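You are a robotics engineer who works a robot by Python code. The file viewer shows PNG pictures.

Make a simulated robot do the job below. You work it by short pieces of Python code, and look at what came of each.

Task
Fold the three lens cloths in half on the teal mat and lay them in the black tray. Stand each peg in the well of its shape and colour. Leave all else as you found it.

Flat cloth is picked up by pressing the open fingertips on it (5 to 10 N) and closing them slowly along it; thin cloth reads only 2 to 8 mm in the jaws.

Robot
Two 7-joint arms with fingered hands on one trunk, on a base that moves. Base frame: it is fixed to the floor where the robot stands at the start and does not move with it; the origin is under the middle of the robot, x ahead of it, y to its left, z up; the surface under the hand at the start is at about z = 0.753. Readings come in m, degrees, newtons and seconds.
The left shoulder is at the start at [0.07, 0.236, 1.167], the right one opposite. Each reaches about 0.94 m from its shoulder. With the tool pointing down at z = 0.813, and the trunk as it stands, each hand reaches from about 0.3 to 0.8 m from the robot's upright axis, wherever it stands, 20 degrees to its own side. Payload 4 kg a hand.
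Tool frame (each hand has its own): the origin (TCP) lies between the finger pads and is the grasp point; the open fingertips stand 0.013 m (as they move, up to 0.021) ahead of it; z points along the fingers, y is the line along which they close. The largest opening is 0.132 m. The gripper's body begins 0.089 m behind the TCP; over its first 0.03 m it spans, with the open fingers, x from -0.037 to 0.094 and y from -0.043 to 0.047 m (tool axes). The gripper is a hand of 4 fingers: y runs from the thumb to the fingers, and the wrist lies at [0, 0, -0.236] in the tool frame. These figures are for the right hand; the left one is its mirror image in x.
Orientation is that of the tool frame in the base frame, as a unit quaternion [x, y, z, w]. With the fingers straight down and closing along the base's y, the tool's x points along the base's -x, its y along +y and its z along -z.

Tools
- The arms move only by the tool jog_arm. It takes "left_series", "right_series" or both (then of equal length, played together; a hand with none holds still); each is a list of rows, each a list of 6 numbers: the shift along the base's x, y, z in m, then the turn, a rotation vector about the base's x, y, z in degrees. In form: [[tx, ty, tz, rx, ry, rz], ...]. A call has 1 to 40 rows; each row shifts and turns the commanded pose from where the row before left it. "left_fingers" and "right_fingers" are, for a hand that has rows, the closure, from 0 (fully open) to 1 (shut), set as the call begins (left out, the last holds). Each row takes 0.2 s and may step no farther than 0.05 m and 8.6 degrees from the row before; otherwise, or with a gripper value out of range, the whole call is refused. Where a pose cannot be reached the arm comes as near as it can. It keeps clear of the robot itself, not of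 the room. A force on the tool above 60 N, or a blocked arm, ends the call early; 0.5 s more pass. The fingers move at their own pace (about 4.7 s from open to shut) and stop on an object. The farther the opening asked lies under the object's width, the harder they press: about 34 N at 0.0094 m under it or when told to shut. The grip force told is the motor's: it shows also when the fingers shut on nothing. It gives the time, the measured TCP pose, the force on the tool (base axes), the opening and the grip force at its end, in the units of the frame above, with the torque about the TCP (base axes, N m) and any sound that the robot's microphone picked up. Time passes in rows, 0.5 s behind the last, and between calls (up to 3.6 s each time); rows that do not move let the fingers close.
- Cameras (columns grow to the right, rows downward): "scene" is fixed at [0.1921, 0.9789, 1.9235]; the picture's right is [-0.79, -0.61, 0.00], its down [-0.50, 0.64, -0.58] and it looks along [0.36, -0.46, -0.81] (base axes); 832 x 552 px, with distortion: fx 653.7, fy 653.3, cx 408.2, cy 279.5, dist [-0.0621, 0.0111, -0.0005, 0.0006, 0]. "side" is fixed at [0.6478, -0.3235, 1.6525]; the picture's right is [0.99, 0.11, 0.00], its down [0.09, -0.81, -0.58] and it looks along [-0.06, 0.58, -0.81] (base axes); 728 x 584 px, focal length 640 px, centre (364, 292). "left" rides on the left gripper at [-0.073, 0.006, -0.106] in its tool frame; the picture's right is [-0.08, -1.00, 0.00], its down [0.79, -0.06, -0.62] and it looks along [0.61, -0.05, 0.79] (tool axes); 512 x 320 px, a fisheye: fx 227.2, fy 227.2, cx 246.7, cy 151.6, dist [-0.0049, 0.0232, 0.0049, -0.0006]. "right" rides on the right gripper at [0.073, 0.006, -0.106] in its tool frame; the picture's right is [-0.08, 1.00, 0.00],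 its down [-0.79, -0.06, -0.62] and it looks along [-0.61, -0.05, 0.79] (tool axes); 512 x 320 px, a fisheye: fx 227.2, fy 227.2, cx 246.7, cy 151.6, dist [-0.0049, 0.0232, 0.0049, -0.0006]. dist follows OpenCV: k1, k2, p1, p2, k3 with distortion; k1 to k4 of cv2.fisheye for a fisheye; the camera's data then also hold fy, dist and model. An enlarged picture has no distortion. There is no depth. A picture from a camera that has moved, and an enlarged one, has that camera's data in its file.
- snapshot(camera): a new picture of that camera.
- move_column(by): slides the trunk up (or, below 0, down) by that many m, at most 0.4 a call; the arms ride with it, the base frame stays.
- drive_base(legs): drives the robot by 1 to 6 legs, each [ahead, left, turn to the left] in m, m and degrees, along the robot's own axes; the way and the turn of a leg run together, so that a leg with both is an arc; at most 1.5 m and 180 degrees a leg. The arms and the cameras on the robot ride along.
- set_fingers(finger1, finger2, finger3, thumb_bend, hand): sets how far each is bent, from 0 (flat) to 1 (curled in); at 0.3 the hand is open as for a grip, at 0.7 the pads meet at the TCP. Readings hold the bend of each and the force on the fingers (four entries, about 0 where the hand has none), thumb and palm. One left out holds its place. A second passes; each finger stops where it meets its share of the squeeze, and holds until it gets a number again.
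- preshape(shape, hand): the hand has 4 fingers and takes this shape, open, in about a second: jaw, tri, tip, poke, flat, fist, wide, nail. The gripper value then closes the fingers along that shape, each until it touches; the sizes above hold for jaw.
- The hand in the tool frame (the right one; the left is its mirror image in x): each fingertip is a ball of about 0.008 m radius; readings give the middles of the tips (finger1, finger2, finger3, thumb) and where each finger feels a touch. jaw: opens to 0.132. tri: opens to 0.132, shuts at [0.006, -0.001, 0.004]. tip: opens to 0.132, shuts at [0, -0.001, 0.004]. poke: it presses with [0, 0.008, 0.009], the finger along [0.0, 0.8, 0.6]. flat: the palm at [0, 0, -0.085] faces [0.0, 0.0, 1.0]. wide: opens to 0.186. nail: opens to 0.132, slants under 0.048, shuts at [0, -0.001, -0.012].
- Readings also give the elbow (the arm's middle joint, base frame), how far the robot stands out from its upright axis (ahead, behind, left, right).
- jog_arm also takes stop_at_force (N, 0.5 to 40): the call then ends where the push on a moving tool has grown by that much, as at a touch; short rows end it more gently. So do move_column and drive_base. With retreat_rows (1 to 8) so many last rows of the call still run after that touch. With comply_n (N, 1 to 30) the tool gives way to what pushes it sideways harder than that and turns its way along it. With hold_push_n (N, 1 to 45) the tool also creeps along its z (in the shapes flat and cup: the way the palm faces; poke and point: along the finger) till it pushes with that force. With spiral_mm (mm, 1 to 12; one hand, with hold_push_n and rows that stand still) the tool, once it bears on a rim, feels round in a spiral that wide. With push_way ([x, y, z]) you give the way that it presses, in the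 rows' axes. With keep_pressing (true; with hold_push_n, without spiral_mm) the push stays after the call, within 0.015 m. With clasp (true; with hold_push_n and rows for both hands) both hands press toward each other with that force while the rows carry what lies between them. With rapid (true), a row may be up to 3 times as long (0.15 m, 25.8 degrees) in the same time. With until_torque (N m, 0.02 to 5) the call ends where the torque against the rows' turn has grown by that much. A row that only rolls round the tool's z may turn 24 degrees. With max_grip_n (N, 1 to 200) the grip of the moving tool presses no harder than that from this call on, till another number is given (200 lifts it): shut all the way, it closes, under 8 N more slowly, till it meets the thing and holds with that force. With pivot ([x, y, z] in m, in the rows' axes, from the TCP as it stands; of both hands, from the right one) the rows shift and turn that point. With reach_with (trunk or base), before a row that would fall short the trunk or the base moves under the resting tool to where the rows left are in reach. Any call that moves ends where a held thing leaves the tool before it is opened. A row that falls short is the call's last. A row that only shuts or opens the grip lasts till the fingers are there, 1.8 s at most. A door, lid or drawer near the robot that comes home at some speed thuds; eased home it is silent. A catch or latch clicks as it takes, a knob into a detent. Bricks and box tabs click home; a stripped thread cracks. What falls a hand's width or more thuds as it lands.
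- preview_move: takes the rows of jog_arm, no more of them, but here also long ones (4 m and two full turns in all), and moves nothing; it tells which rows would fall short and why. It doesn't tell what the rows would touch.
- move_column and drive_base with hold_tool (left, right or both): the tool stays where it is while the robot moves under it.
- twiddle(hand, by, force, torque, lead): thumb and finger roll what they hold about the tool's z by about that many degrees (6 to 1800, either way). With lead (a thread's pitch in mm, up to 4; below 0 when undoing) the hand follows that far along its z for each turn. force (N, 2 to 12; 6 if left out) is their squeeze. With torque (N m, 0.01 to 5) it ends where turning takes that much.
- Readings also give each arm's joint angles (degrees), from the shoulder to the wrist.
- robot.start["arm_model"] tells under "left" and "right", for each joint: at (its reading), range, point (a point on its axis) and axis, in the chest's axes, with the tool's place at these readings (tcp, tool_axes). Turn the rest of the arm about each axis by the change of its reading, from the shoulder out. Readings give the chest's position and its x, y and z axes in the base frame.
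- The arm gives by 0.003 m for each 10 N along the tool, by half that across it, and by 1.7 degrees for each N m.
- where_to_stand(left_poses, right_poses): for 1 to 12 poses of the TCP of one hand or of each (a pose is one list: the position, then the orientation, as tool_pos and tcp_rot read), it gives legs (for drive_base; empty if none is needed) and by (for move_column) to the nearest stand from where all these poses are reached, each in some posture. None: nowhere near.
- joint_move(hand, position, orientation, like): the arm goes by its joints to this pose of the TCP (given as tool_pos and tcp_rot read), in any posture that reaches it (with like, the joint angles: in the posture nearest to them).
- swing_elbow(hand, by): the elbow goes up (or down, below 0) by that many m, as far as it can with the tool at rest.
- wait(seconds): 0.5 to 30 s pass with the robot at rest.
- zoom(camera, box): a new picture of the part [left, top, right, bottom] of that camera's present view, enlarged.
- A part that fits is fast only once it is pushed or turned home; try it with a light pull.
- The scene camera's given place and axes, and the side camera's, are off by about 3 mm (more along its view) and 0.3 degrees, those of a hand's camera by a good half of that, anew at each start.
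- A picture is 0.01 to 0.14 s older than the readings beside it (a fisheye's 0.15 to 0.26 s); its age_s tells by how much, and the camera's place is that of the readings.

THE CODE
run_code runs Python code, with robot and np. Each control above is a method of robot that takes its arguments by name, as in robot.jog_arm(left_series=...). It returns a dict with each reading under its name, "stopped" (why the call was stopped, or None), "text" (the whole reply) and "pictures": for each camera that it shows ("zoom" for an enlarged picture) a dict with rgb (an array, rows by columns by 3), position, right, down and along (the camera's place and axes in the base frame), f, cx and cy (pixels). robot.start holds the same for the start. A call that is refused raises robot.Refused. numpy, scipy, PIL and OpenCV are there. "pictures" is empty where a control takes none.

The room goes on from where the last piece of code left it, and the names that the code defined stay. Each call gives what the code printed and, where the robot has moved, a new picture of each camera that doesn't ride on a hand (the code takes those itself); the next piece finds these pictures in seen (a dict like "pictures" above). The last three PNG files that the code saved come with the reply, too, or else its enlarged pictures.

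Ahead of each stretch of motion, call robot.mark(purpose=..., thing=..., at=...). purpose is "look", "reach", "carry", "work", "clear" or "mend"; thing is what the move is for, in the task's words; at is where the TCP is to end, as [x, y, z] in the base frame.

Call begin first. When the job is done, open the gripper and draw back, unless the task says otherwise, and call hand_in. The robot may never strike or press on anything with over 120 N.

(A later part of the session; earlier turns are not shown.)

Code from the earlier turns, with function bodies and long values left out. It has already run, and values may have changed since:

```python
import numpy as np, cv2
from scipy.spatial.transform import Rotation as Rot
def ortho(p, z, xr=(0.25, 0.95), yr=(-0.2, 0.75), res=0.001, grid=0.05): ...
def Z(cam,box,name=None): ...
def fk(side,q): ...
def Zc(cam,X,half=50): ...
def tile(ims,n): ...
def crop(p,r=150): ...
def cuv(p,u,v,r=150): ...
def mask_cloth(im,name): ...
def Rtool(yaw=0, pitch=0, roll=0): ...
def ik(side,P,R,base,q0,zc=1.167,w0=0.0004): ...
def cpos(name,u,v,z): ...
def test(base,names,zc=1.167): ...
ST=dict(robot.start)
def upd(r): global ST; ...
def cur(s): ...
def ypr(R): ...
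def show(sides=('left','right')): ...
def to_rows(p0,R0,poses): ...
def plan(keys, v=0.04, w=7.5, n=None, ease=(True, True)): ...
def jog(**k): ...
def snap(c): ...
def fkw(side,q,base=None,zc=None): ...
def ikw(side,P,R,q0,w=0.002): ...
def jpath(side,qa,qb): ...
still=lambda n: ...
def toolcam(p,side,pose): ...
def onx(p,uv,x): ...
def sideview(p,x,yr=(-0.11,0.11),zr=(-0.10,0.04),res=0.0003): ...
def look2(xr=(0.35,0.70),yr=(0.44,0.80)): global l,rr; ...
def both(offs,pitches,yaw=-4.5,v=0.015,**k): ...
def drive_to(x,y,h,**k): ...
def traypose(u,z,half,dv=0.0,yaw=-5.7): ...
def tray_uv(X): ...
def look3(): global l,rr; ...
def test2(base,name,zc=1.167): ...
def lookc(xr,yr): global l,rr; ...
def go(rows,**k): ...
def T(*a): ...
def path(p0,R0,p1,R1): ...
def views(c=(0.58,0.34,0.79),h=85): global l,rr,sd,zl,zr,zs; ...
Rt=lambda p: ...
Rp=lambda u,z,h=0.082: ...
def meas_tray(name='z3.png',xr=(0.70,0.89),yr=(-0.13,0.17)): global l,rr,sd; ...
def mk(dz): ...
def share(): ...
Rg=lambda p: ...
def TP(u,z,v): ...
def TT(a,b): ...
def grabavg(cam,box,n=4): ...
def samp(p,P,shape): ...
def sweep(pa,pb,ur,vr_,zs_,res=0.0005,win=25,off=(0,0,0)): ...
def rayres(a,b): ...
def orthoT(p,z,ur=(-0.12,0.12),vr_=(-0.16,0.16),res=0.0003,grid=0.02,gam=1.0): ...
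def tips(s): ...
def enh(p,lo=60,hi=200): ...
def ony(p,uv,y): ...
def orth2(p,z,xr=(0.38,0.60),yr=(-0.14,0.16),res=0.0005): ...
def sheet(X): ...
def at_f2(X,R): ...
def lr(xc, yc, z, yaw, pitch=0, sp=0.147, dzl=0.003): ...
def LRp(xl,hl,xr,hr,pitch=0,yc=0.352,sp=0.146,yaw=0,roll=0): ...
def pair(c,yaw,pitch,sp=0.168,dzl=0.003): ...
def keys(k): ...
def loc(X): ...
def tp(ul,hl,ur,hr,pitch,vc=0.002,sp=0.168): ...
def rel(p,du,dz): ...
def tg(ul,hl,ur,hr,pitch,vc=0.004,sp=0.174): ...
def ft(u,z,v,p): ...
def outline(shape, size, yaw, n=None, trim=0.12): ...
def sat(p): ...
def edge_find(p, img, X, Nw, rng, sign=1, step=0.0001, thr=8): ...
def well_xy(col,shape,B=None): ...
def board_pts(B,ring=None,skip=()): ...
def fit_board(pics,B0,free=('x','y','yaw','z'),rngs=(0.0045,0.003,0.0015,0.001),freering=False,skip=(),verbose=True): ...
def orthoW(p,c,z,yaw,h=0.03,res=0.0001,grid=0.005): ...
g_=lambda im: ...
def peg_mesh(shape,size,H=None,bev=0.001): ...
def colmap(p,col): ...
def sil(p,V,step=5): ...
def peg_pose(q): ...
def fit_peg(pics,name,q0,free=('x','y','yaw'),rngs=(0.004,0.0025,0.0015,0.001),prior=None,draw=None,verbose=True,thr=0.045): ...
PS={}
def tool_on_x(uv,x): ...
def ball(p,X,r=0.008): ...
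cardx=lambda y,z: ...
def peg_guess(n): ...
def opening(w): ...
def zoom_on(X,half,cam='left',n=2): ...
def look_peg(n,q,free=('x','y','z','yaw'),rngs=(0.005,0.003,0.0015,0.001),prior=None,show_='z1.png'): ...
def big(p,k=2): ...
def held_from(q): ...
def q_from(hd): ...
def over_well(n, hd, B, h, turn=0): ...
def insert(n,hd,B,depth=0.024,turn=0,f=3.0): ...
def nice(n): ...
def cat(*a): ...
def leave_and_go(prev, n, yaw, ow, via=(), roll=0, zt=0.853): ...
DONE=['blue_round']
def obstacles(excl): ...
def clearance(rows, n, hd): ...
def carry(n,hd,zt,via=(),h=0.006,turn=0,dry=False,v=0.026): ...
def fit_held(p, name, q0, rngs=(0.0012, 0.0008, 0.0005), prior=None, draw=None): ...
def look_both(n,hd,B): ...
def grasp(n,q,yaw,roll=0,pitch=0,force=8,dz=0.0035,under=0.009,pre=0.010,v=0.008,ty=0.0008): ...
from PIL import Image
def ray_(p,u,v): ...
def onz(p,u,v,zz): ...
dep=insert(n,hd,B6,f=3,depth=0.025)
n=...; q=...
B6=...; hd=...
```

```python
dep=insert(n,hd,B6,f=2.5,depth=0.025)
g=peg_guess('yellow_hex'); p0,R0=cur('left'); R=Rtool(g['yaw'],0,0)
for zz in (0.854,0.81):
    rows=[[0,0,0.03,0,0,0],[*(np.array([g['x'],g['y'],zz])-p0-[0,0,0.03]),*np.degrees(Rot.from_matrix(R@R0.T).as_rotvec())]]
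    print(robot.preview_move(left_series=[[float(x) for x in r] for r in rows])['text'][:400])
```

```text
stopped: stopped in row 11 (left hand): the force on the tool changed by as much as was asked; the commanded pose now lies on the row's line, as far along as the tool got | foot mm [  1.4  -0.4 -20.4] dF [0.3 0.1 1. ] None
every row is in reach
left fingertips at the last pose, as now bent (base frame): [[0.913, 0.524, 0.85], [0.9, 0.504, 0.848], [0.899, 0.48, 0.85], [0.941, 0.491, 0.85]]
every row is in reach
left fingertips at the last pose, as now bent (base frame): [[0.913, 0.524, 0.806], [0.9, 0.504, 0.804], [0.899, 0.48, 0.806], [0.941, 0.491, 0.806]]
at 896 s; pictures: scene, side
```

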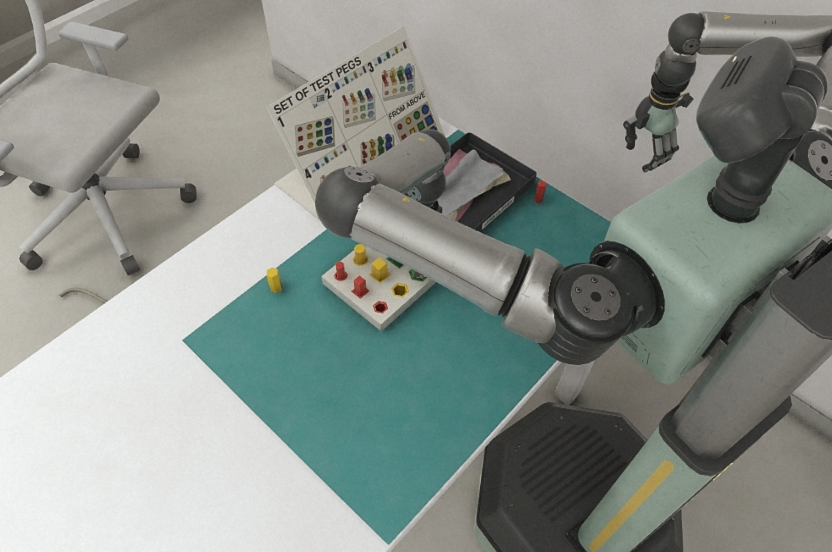

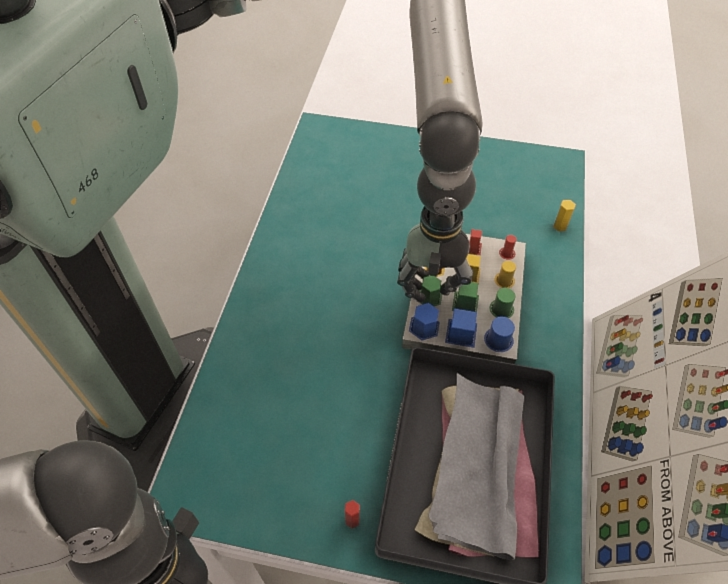

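```python
if dep>0.017:
    DONE.append(n); prev=n; n='yellow_hex'; q=leave_and_go(prev,n,PS[n]['yaw'],0.038,zt=0.854)
```

```text
t 902.7 stopped None base [0.1531, 0.269, -17.8] chest [0.1606, 0.2688, 1.2019]
  left [0.9227 0.4969 0.8418] ypr [-18.2  -0.4  -0.1] F [0.2, 0.1, 0.0] gap 0.0465 grip 0.1 ff [0.0, 0.1, 0.0, 0.0, 0.0, 0.0] q [97.2, 32.0, -129.5, 42.6, -68.9, 30.0, -76.4]
yellow_hex {'x': 0.9237, 'y': 0.4954, 'z': 0.8121, 'yaw': -17.8, 'n': 168, 'inl': 1.0, 'rx': -0.9954, 'ry': 0.266} med 0.0
at 903 s; pictures: scene, side, z1.png
```

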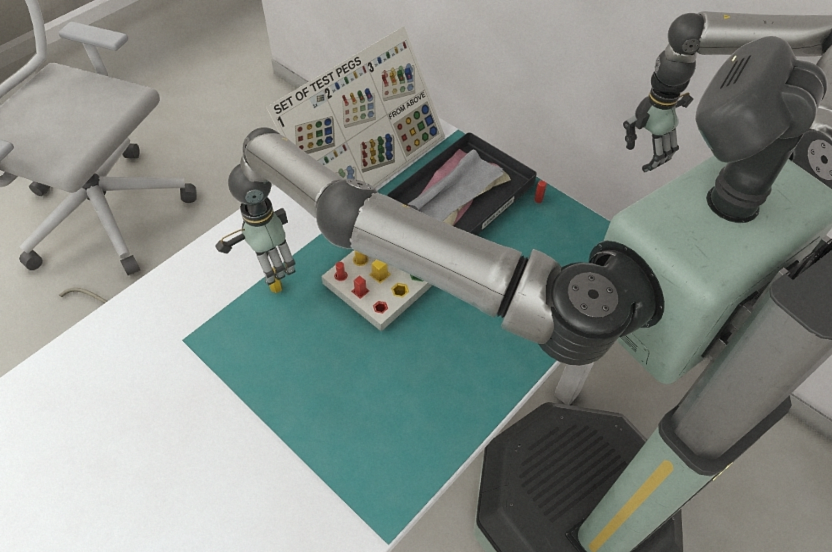

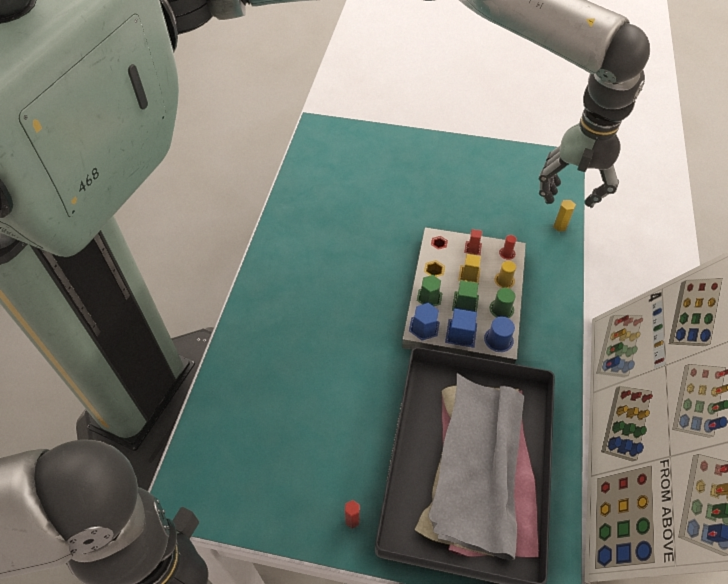

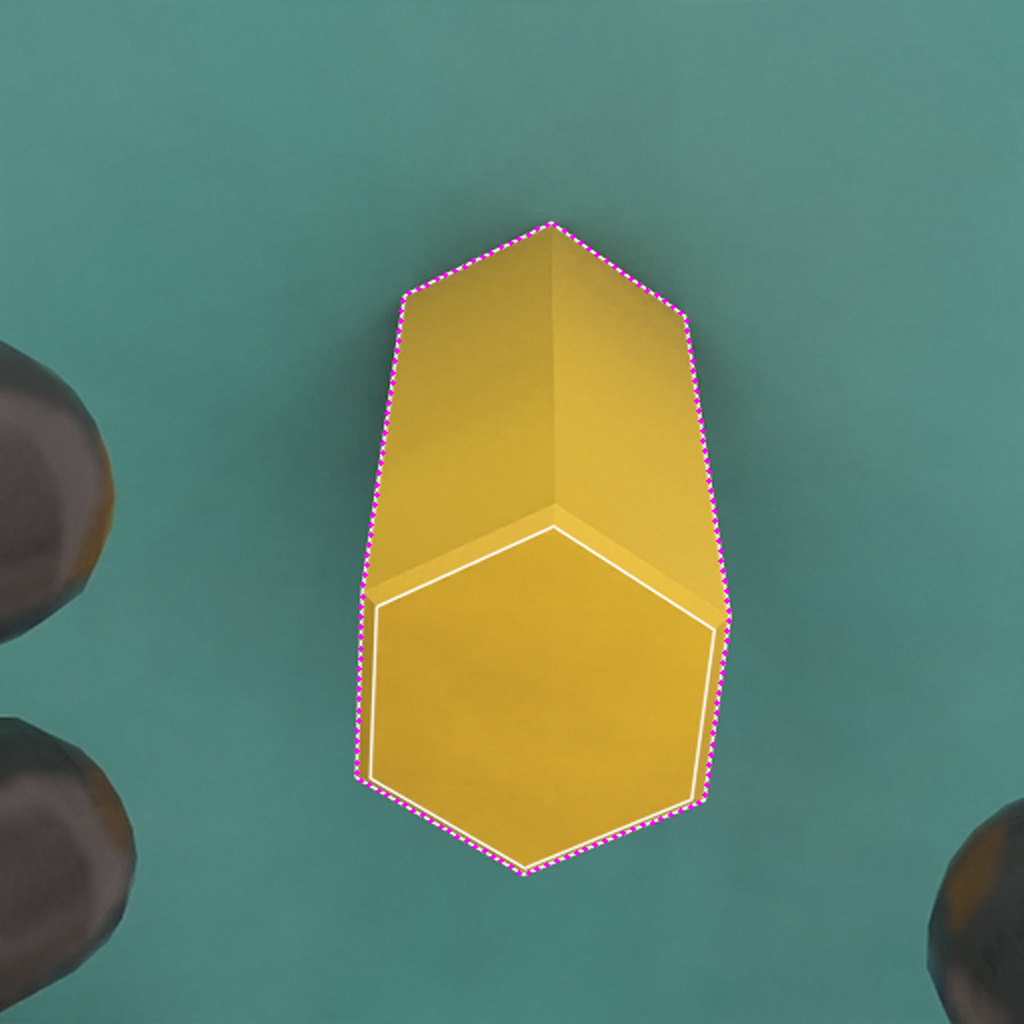

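```python
hd=grasp(n,q,q['yaw'],pitch=0,force=7,dz=0.003,under=0.011,ty=0.001)
if ST['left_gripper_force']>3 and carry(n,hd,0.858,via=[(0.728,0.446)],h=0.007): hd,B6=look_both(n,hd,B6)
```

```text
t 905.7 stopped None base [0.1531, 0.269, -17.8] chest [0.1606, 0.2689, 1.2019]
  left [0.9245 0.4965 0.8095] ypr [-17.6   0.2   0.1] F [-0.1, 0.3, 0.0] gap 0.0196 grip 7.5 ff [0.0, 3.7, 0.0, 0.0, 3.7, 0.0] q [93.3, 31.4, -128.7, 40.8, -65.6, 29.0, -75.0]
[0.66, 0.63, 0.67, 0.64] [None, [0.0004, 0.0136, 0.0056], None, [-0.0006, -0.0105, 0.003]]
yellow_hex {'x': 0.9234, 'y': 0.4976, 'z': 0.8125, 'yaw': -17.6, 'n': 160, 'inl': 0.9938, 'rx': -2.1, 'ry': -1.9} med 0.03
held at [-0.0007  0.0014 -0.003 ]
clearance [(0.0068, 'board'), (0.0213, 'red_sq'), (0.0276, 'yellow_sq')] 16
t 909.9 stopped None base [0.1531, 0.269, -17.8] chest [0.1601, 0.2688, 1.2008]
  left [0.6961 0.3506 0.8455] ypr [-5.2 -2.4  0.9] F [0.1, 0.2, -0.4] gap 0.0185 grip 7.0 ff [0.0, 4.4, 0.0, 0.0, 4.4, 0.0] q [103.9, 43.0, -117.0, 107.7, -71.8, 6.4, -14.6]
yellow_hex {'x': 0.6953, 'y': 0.3514, 'z': 0.8483, 'yaw': -5.2, 'rx': -0.6782, 'ry': 0.2681, 'n': 202, 'inl': 0.9802} med 0.01
board {'x': 0.7538, 'y': 0.3161, 'yaw': -5.27, 'z': 0.7825, 'rx': -0.61, 'ry': 0.01, 'n': 191.0, 'inl': 0.96} med 0.047
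foot in the well frame, mm [-1.7 -1.   6.1] lean [0.2 0.1] turn 0.0
at 910 s; pictures: scene, side, z3.png, z1.png
```

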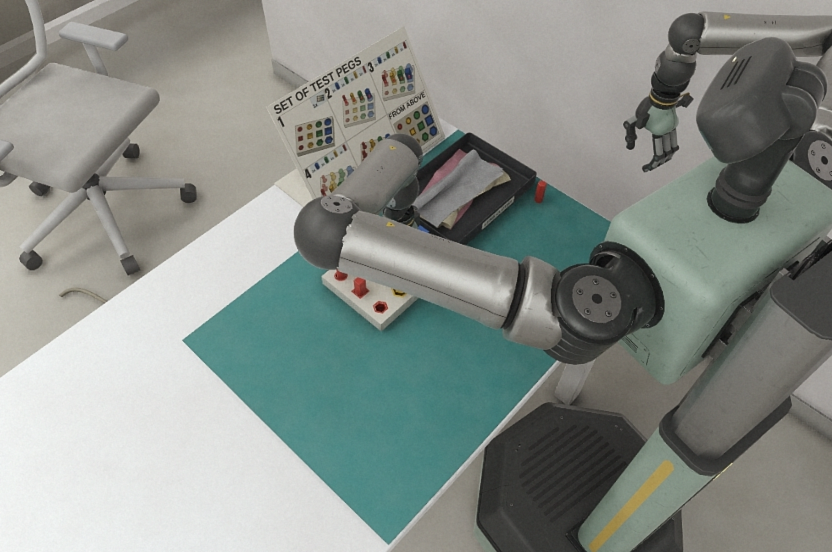

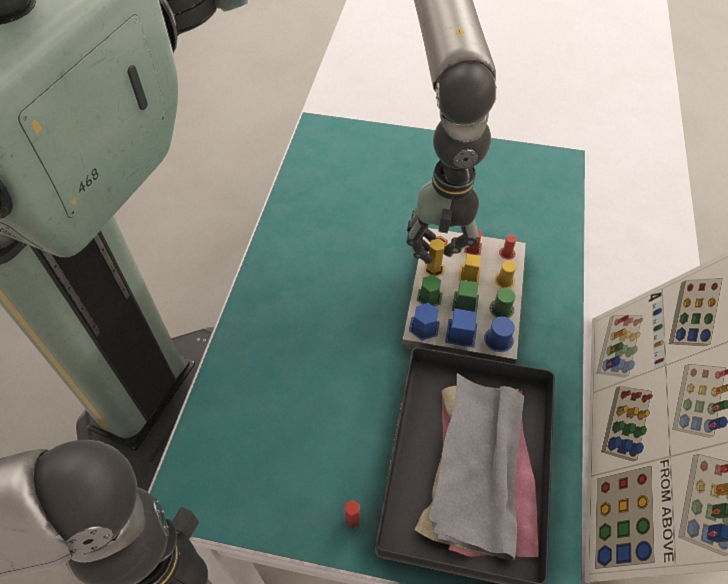

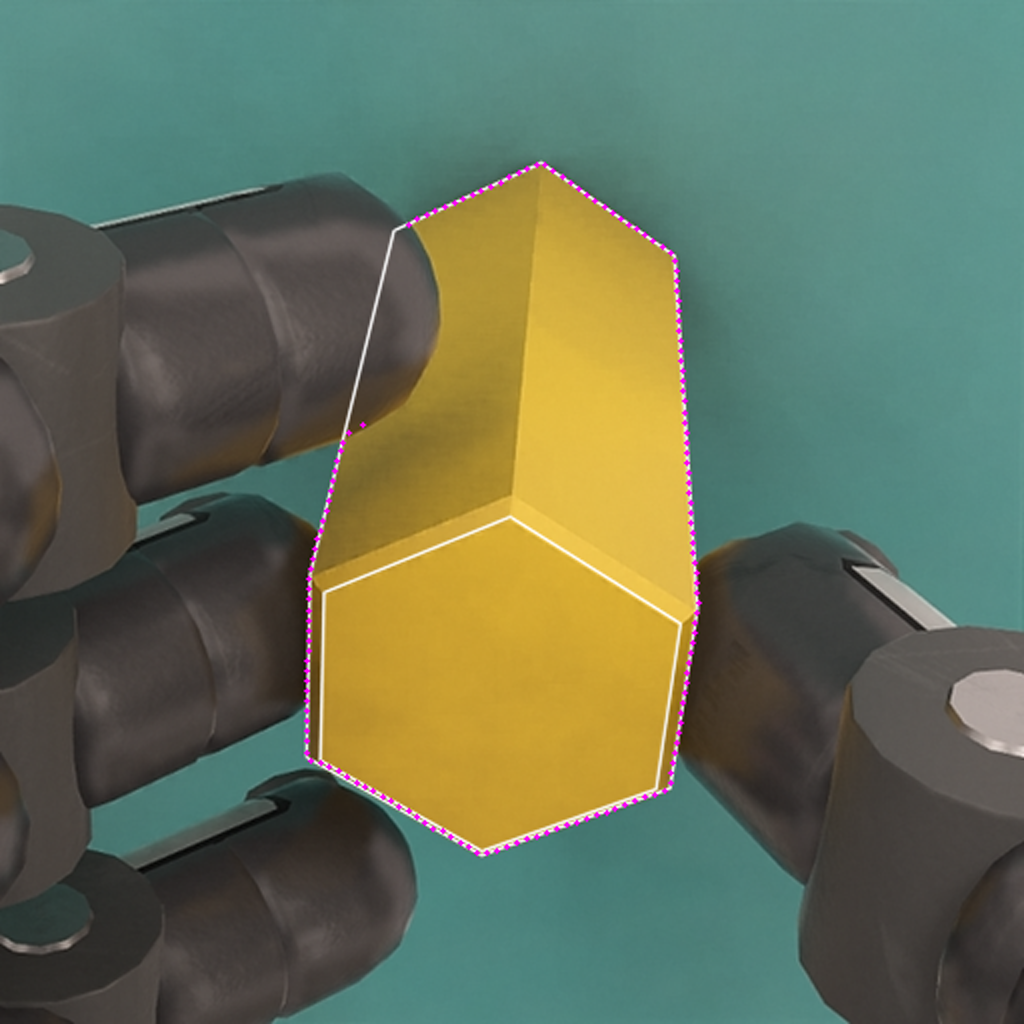

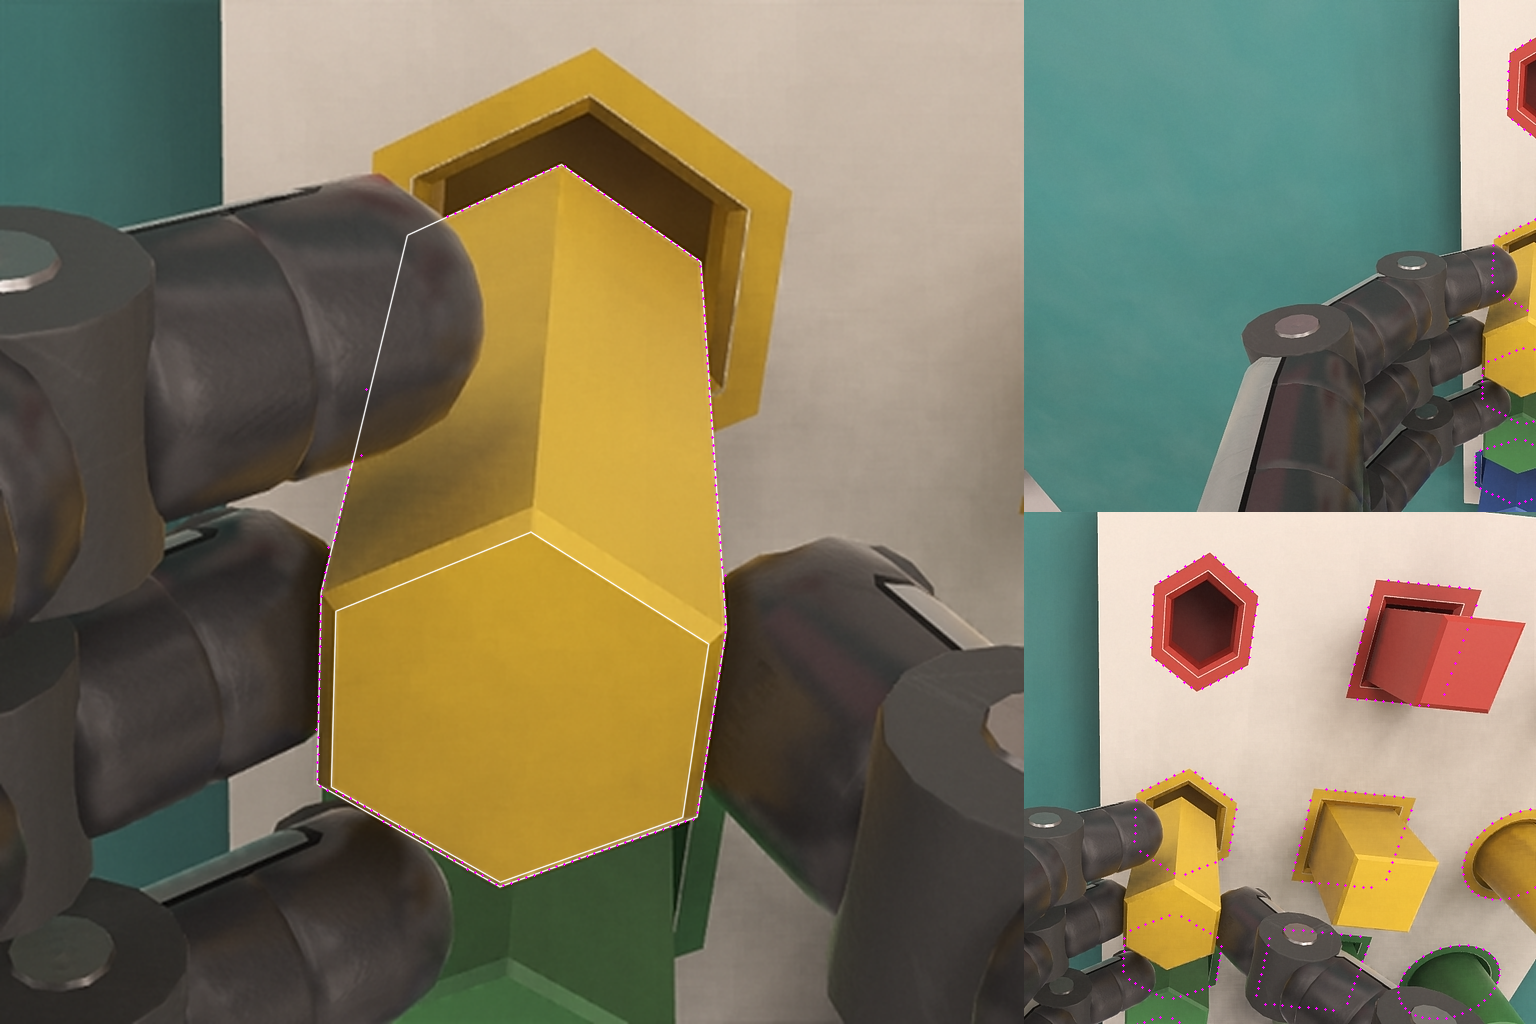

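```python
dep=insert(n,hd,B6,f=2.5,depth=0.025)
g=peg_guess('red_hex'); p0,R0=cur('left'); print(g, cur('right'))
for roll in (0,-6,-10,-14):
  R=Rtool(g['yaw'],0,roll)
  for zz in (0.854,0.81):
    rows=[[0,0,0.03,0,0,0],[*(np.array([g['x'],g['y'],zz])-p0-[0,0,0.03]),*np.degrees(Rot.from_matrix(R@R0.T).as_rotvec())]]
    print(roll,zz,np.round(R[:,2],2),robot.preview_move(left_series=[[float(x) for x in r] for r in rows])['text'][:230].replace('\n',' | '))
```

```text
stopped: stopped in row 11 (left hand): the force on the tool changed by as much as was asked; the commanded pose now lies on the row's line, as far along as the tool got | foot mm [  0.4  -0.2 -20.5] dF [-0.4  0.   0.8] None
{'x': np.float64(0.6021809076255584), 'y': np.float64(-0.07949365651555851), 'z': np.float64(0.8121999999999999), 'yaw': 1.1879101784312882, 'n': 84, 'inl': 0.9166666666666666} (array([ 0.4405, -0.2097,  0.8993]), array([[-0.3075, -0.9515, -0.0049],
       [-0.9515,  0.3076, -0.0035],
       [ 0.0049,  0.0035, -1.    ]]))
0 0.854 [ 0.  0. -1.] left hand would fall short: row 2 (row 2: joint 2, 5 at its end (1 is at the shoulder); short by 0.027 m and 1.0 degrees; no clear posture reaches the last pose from here; it does with the base 0.1 m ahead and 0.0 to the left; it 
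0 0.81 [ 0.  0. -1.] left hand would fall short: row 2 (row 2: joint 2 at its end (1 is at the shoulder); short by 0.032 m and 0.0 degrees; no clear posture reaches the last pose from here; it does with the base 0.1 m ahead and 0.0 to the left; it doe
-6 0.854 [ 0.   -0.1  -0.99] every row is in reach | left fingertips at the last pose, as now bent (base frame): [[0.589, -0.057, 0.847], [0.582, -0.08, 0.849], [0.59, -0.103, 0.852], [0.62, -0.079, 0.851]]
-6 0.81 [ 0.   -0.1  -0.99] every row is in reach | left fingertips at the last pose, as now bent (base frame): [[0.589, -0.057, 0.803], [0.582, -0.08, 0.805], [0.59, -0.103, 0.808], [0.62, -0.079, 0.807]]
-10 0.854 [ 0.   -0.17 -0.98] every row is in reach | left fingertips at the last pose, as now bent (base frame): [[0.589, -0.058, 0.846], [0.582, -0.081, 0.849], [0.59, -0.103, 0.854], [0.62, -0.08, 0.851]]
-10 0.81 [ 0.   -0.17 -0.98] every row is in reach | left fingertips at the last pose, as now bent (base frame): [[0.589, -0.058, 0.802], [0.582, -0.081, 0.805], [0.59, -0.103, 0.81], [0.62, -0.08, 0.807]]
-14 0.854 [ 0.01 -0.24 -0.97] every row is in reach | left fingertips at the last pose, as now bent (base frame): [[0.589, -0.058, 0.844], [0.582, -0.081, 0.849], [0.59, -0.103, 0.855], [0.62, -0.08, 0.851]]
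-14 0.81 [ 0.01 -0.24 -0.97] every row is in reach | left fingertips at the last pose, as now bent (base frame): [[0.589, -0.058, 0.8], [0.582, -0.081, 0.805], [0.59, -0.103, 0.811], [0.62, -0.08, 0.807]]
at 913 s; pictures: scene, side
```

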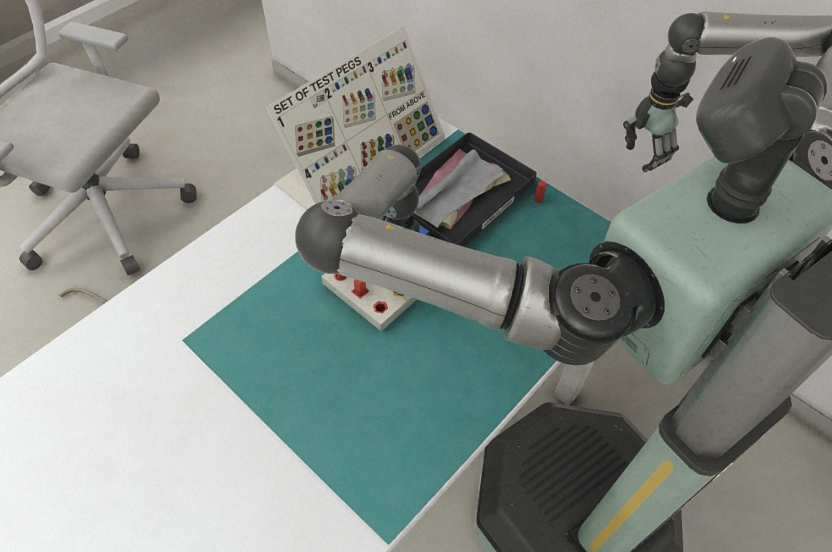

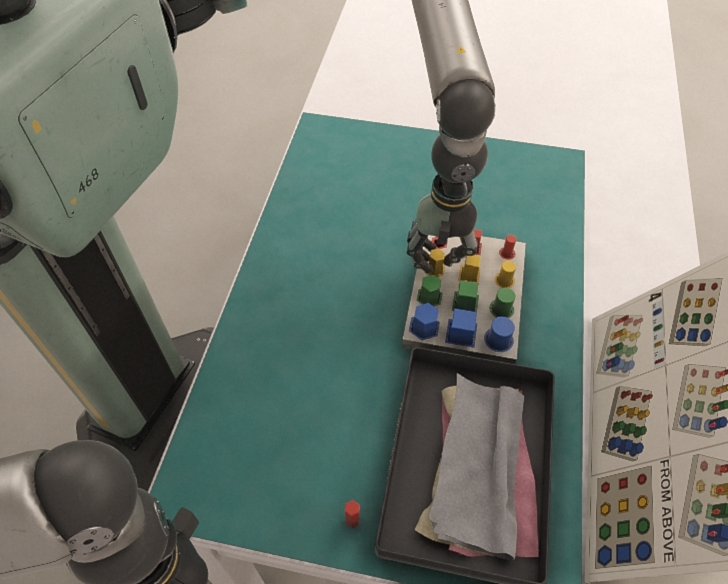

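```python
if dep>0.017:
    DONE.append(n); prev=n; n='red_hex'; q=leave_and_go(prev,n,PS[n]['yaw'],0.034,zt=0.854,roll=-12)
```

```text
t 919.5 stopped None base [0.1531, 0.269, -17.8] chest [0.1596, 0.2666, 1.2001]
  left [ 0.6018 -0.0801  0.8416] ypr [  0.7  -0.2 -11.7] F [0.2, 0.5, 0.1] gap 0.0416 grip 0.0 ff [0.0, 0.1, 0.0, 0.1, 0.0, 0.0] q [93.0, -14.3, -105.5, 63.0, -64.8, 8.4, 8.3]
red_hex {'x': 0.6017, 'y': -0.0775, 'z': 0.8147, 'yaw': 1.4, 'n': 163, 'inl': 1.0, 'rx': -0.5831, 'ry': 0.6647} med 0.02
at 919 s; pictures: scene, side, z1.png
```

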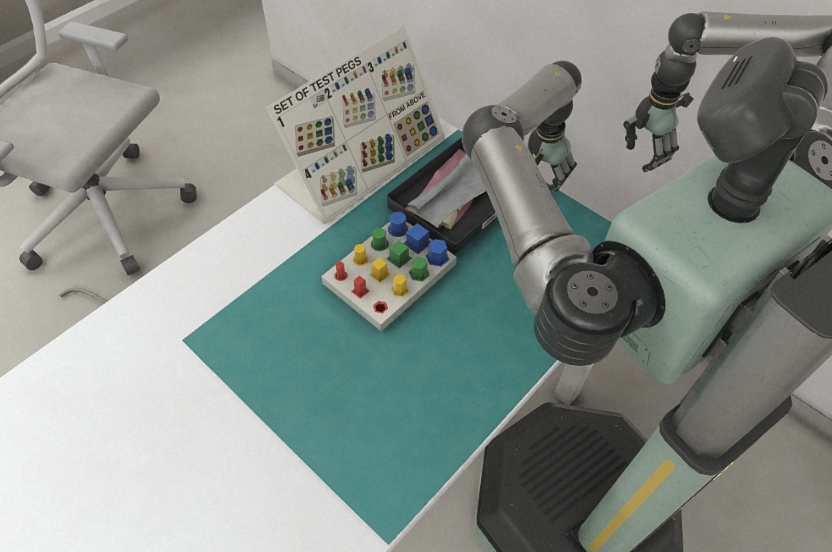

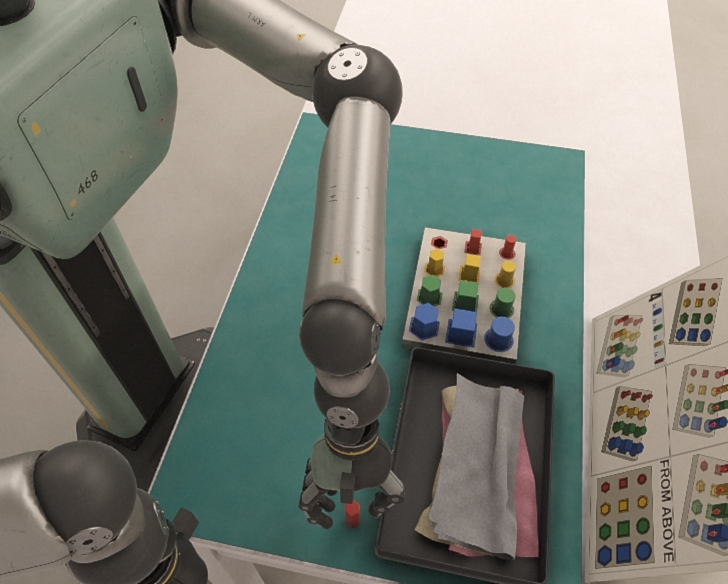

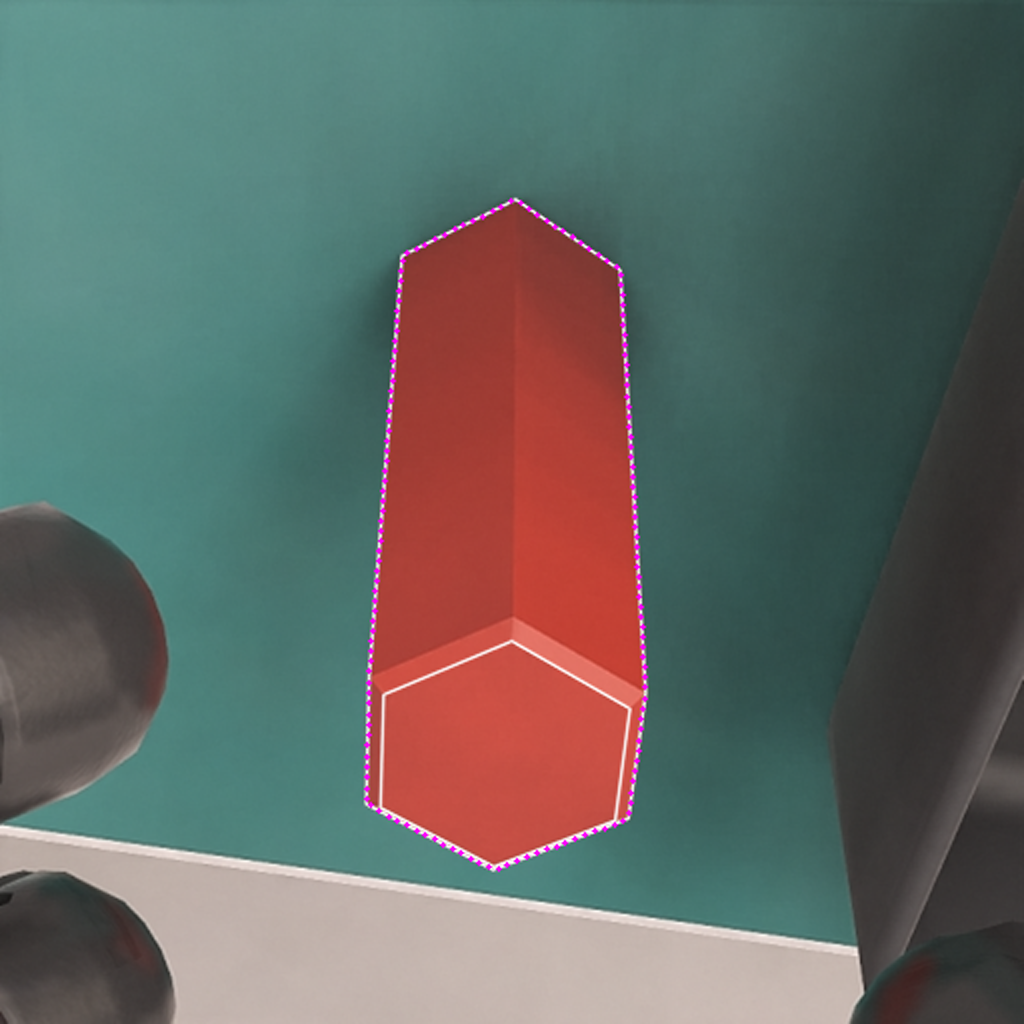

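```python
hd=grasp(n,q,q['yaw'],roll=-12,pitch=0,force=7,dz=0.003,under=0.009,pre=0.008,ty=0.0008,v=0.007)
if ST['left_gripper_force']>3 and carry(n,hd,0.860,via=[(0.640,0.30),(0.662,0.382)],h=0.007): hd,B6=look_both(n,hd,B6)
```

```text
t 922.8 stopped None base [0.1531, 0.269, -17.8] chest [0.1596, 0.2667, 1.2001]
  left [ 0.6035 -0.0756  0.8108] ypr [  1.7   0.1 -12. ] F [0.1, 0.2, 0.2] gap 0.014 grip 7.0 ff [0.1, 3.9, 0.0, 0.0, 3.8, 0.1] q [89.8, -13.8, -107.1, 63.0, -62.5, 5.6, 8.5]
[0.69, 0.65, 0.68, 0.66] [None, [-0.0005, 0.0111, 0.0063], None, [0.0007, -0.0073, 0.0038]]
red_hex {'x': 0.6025, 'y': -0.0766, 'z': 0.8157, 'yaw': 2.7, 'n': 151, 'inl': 0.9868, 'rx': -0.9391, 'ry': -2.8} med 0.01
held at [ 0.0019  0.001  -0.0046]
clearance [(0.006, 'board'), (0.0202, 'yellow_hex'), (0.0243, 'blue_hex')] 24
t 928.7 stopped None base [0.1531, 0.269, -17.8] chest [0.1597, 0.2697, 1.1994]
  left [0.7027 0.414  0.8446] ypr [ -6.3  -2.7 -11.9] F [0.0, 0.3, -0.2] gap 0.0109 grip 6.9 ff [0.0, 5.5, 0.0, 0.1, 5.6, 0.0] q [101.2, 62.9, -113.2, 109.4, -67.1, 8.9, -32.2]
red_hex {'x': 0.7026, 'y': 0.4124, 'z': 0.8483, 'yaw': -5.7, 'rx': -0.4916, 'ry': 1.6, 'n': 189, 'inl': 0.9894} med 0.02
board {'x': 0.7537, 'y': 0.3155, 'yaw': -5.23, 'z': 0.7845, 'rx': -0.52, 'ry': -0.11, 'n': 139.0, 'inl': 0.92} med 0.05
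foot in the well frame, mm [-1.4  1.1  4.8] lean [1.7 0.1] turn -0.5
at 929 s; pictures: scene, side, z3.png, z1.png
```

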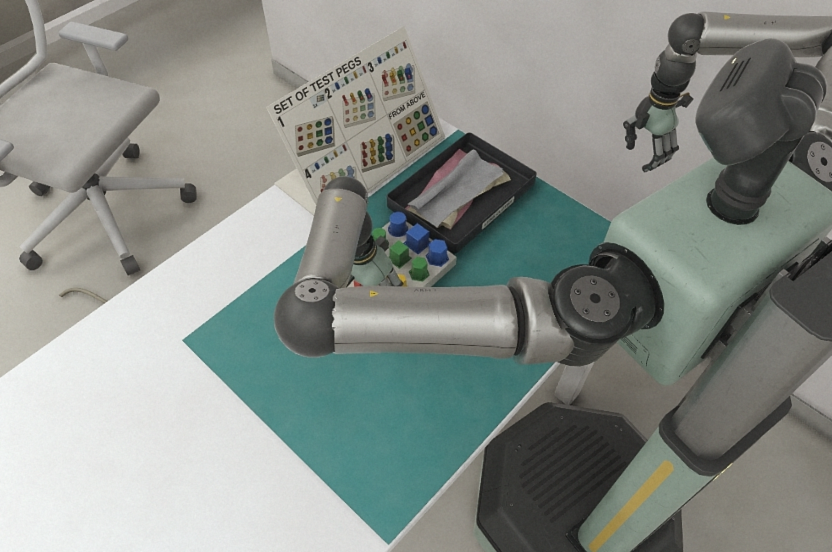

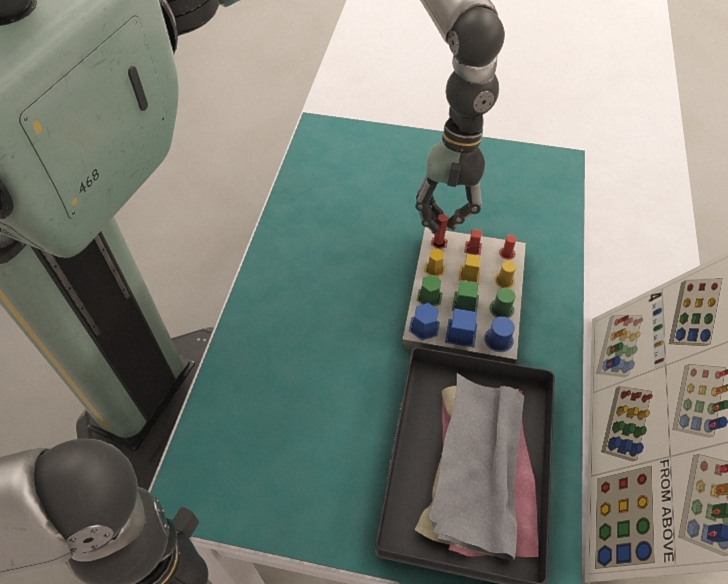

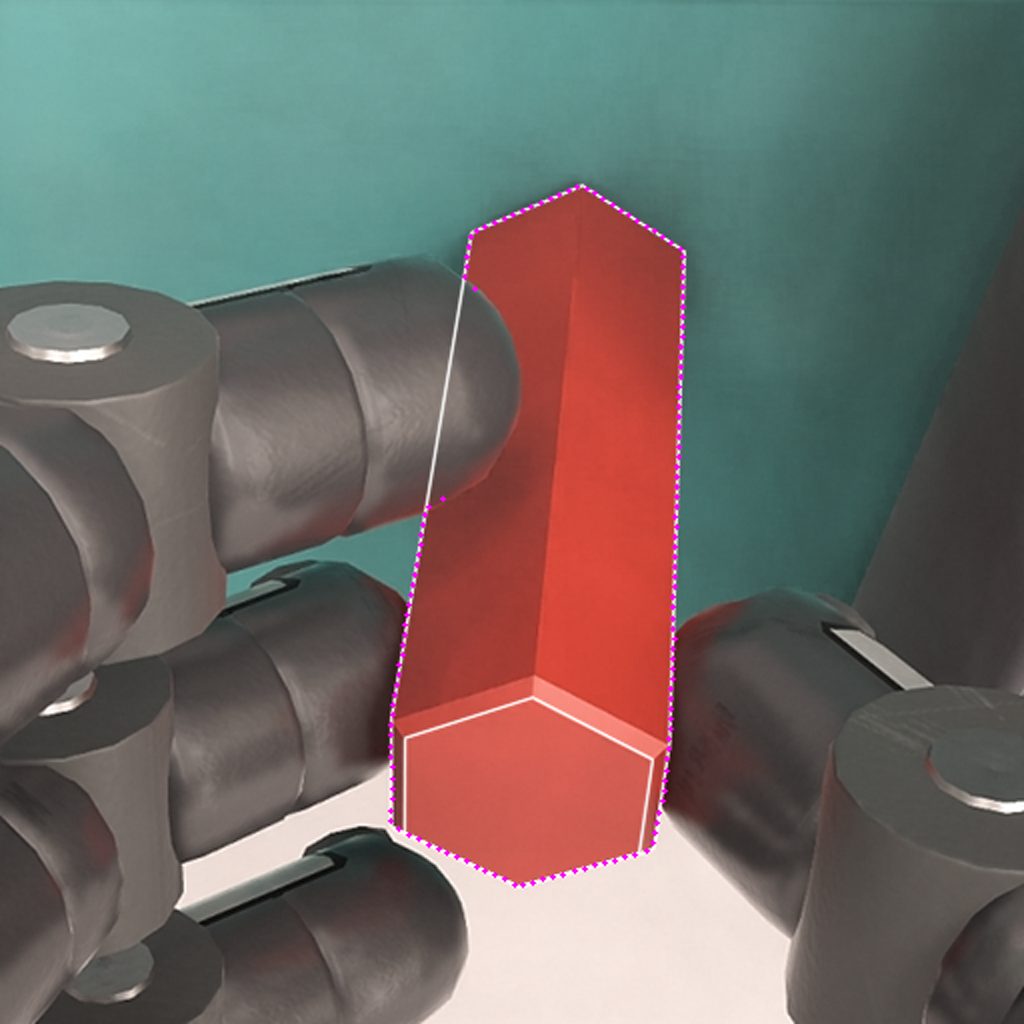

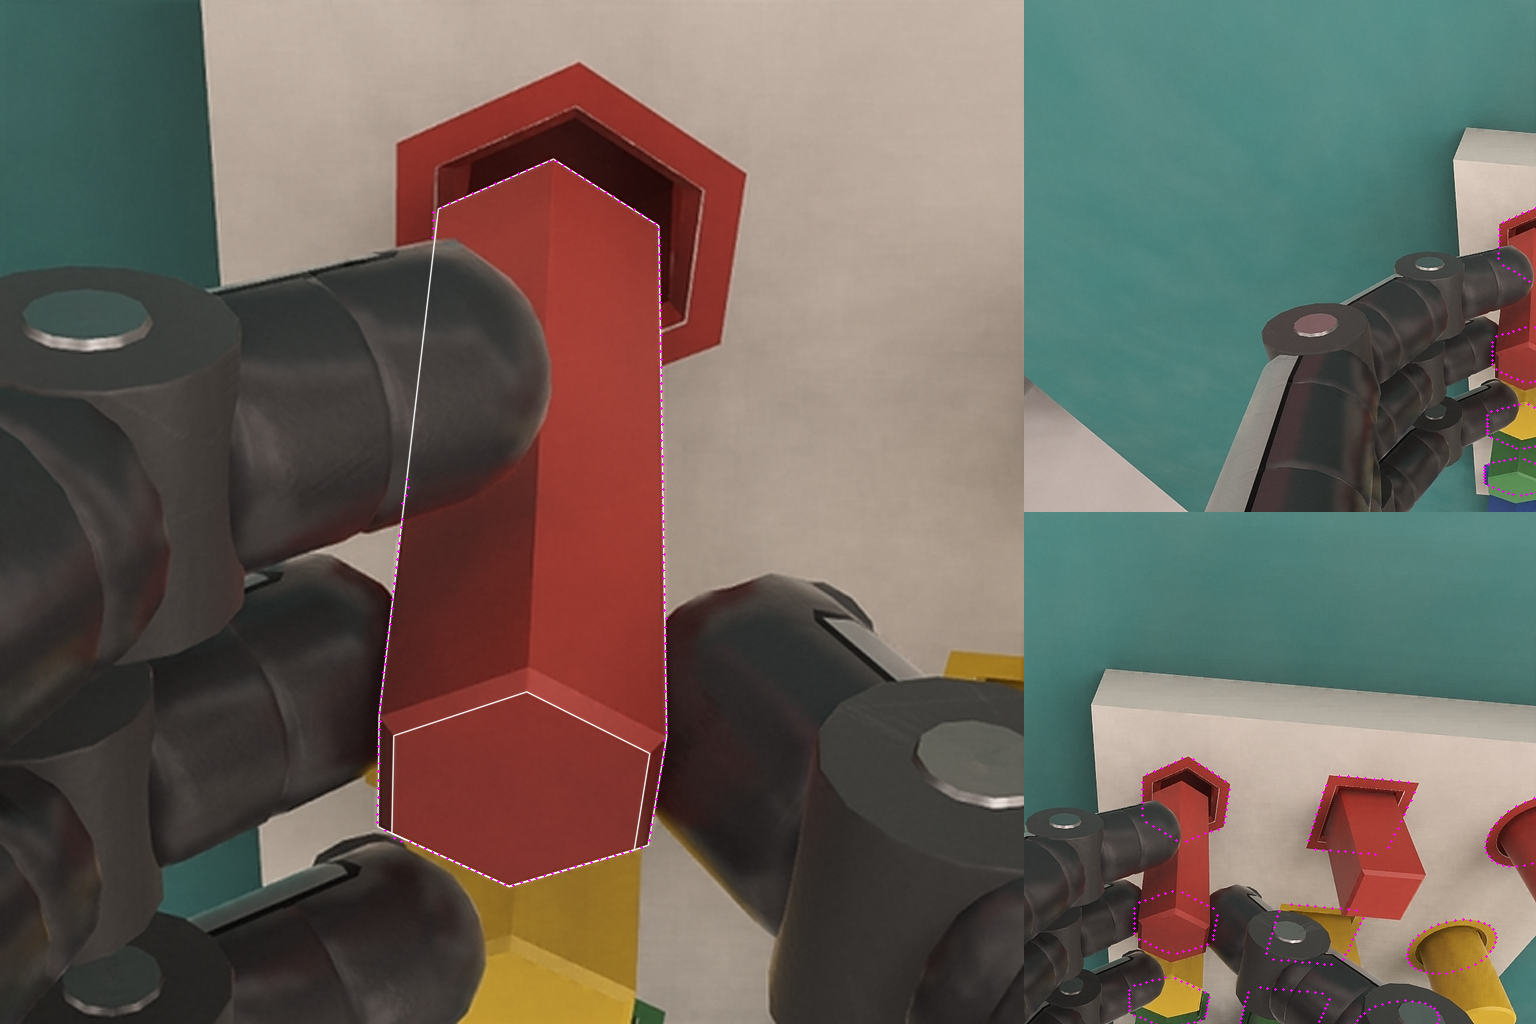

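```python
dep=insert(n,hd,B6,f=2.5,depth=0.025)
if dep>0.017:
    DONE.append(n); p0,R0=cur('left'); END=np.array([0.53,0.45,0.93]); Re=Rtool(-10,0,0)
    robot.mark(purpose='clear',thing=nice(n),at=END.tolist())
    r=jog(left_series=still(3)+[[0,0,0.003,0,0,0],[0,0,0.008,0,0,0],[0,0,0.012,0,0,0]],left_fingers=opening(0.029))
    print(r.get('stopped'))
    p1,R1=cur('left')
    Rm=lambda t:Rot.from_rotvec(t*Rot.from_matrix(Re@R1.T).as_rotvec()).as_matrix()@R1
    r=go(plan({'left':[(p1+[-0.012,0.002,0.03],Rm(0.15)),(END,Re)]},v=0.026,w=4),left_fingers=opening(0.09)); show(['left','right'])
```

```text
stopped: stopped in row 11 (left hand): the force on the tool changed by as much as was asked; the commanded pose now lies on the row's line, as far along as the tool got | foot mm [ -0.2  -0.6 -20.1] dF [0.7 0.3 0.7] None
None
NOT MOVED: left hand would fall short: row 9, 10 (row 9: joint 4, 5 at its end (1 is at the shoulder); short by 0.024 m and 1.0 degrees; the last pose is in reach with the trunk moved by 0.15 m; with reach_with the robot looks for a place from which the rows are in reach)
left fingertips at the last pose, as now bent (base frame): [[0.513, 0.477, 0.925], [0.509, 0.454, 0.925], [0.505, 0.431, 0.925], [0.555, 0.446, 0.926]]
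Traceback (most recent call last):
  File "code334", line 9, in <module>
    r=go(plan({'left':[(p1+[-0.012,0.002,0.03],Rm(0.15)),(END,Re)]},v=0.026,w=4),left_fingers=opening(0.09)); show(['left','right'])
  File "code76", line 5, in go
    print('NOT MOVED:',t); raise RuntimeError('out of reach')
                           ^^^^^^^^^^^^^^^^^^^^^^^^^^^^^^^^^^
RuntimeError: out of reach
at 934 s; pictures: scene, side
```

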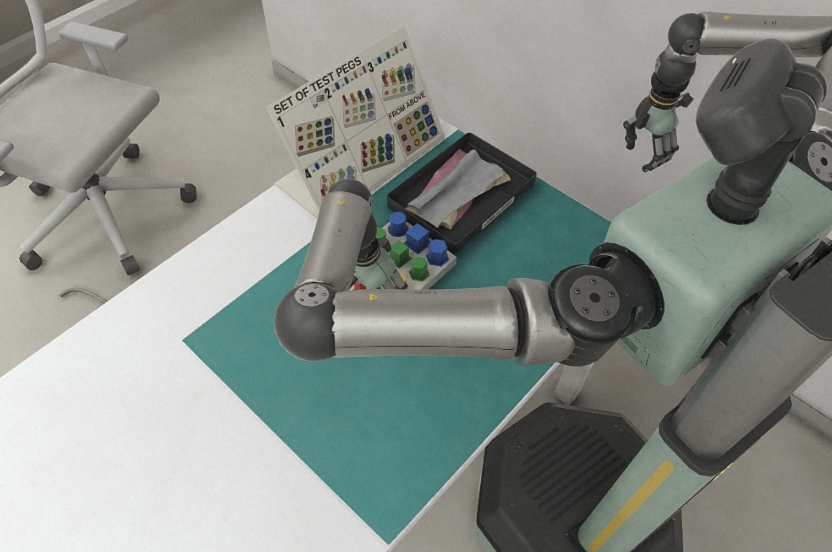

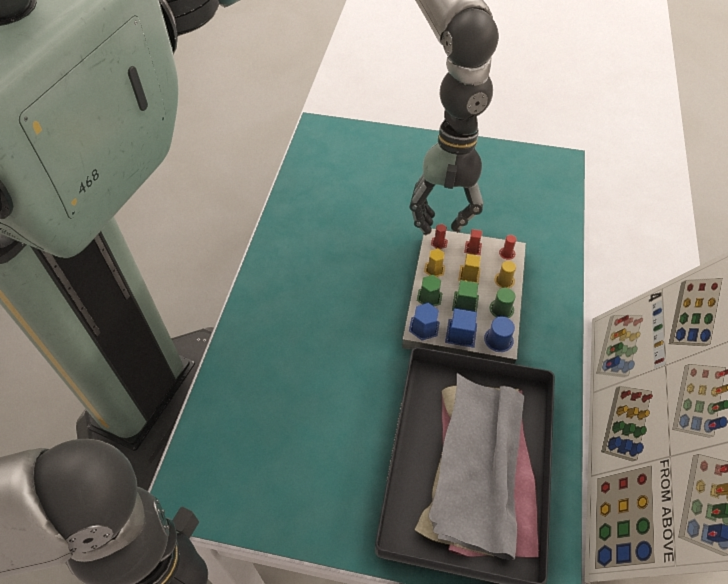

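```python
z1=robot.zoom(camera='side',box=[385,205,565,365])['pictures']['zoom']; Image.fromarray(z1['rgb']).save('a.png')
z2=robot.zoom(camera='side',box=[350,340,600,583])['pictures']['zoom']; Image.fromarray(z2['rgb']).save('b.png')
z3=robot.zoom(camera='scene',box=[375,125,550,255])['pictures']['zoom']; Image.fromarray(z3['rgb']).save('c.png')
p1,R1=cur('left'); print(p1)
for END,Re in [((0.58,0.50,0.91),Rtool(-6,-10,-12)),((0.58,0.50,0.91),Rtool(-6,10,-12)),((0.62,0.53,0.92),Rtool(-6,0,-10)),((0.60,0.55,0.91),Rtool(-6,0,0))]:
    Rm=lambda t:Rot.from_rotvec(t*Rot.from_matrix(Re@R1.T).as_rotvec()).as_matrix()@R1
    rows=plan({'left':[(p1+[-0.008,0.008,0.028],Rm(0.15)),(np.array(END),Re)]},v=0.026,w=4)
    print(END,np.round(Re[:,2],2),robot.preview_move(**rows)['text'][:160].replace('\n',' | '))
```

```text
[0.7018 0.4121 0.8422]
(0.58, 0.5, 0.91) [-0.19 -0.19 -0.96] every row is in reach | left fingertips at the last pose, as now bent (base frame): [[0.56, 0.524, 0.904], [0.558, 0.501, 0.909], [0.557, 0.479, 0.914], [0.604, 0
(0.58, 0.5, 0.91) [ 0.15 -0.22 -0.96] left hand would fall short: row 9 (row 9: joint 4 at its end (1 is at the shoulder); short by 0.006 m and 0.0 degrees; the last pose is in reach with the trunk 
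(0.62, 0.53, 0.92) [-0.02 -0.17 -0.98] left hand would fall short: row 9 (row 9: joint 3, 5 at its end (1 is at the shoulder); short by 0.006 m and 0.0 degrees; another posture of the arm reaches the
(0.6, 0.55, 0.91) [ 0.  0. -1.] left hand would fall short: row 9, 10 (row 9: joint 3, 5 at its end (1 is at the shoulder); short by 0.005 m and 0.0 degrees; another posture of the arm reaches
at 934 s; pictures: scene, side, a.png, b.png, c.png
```

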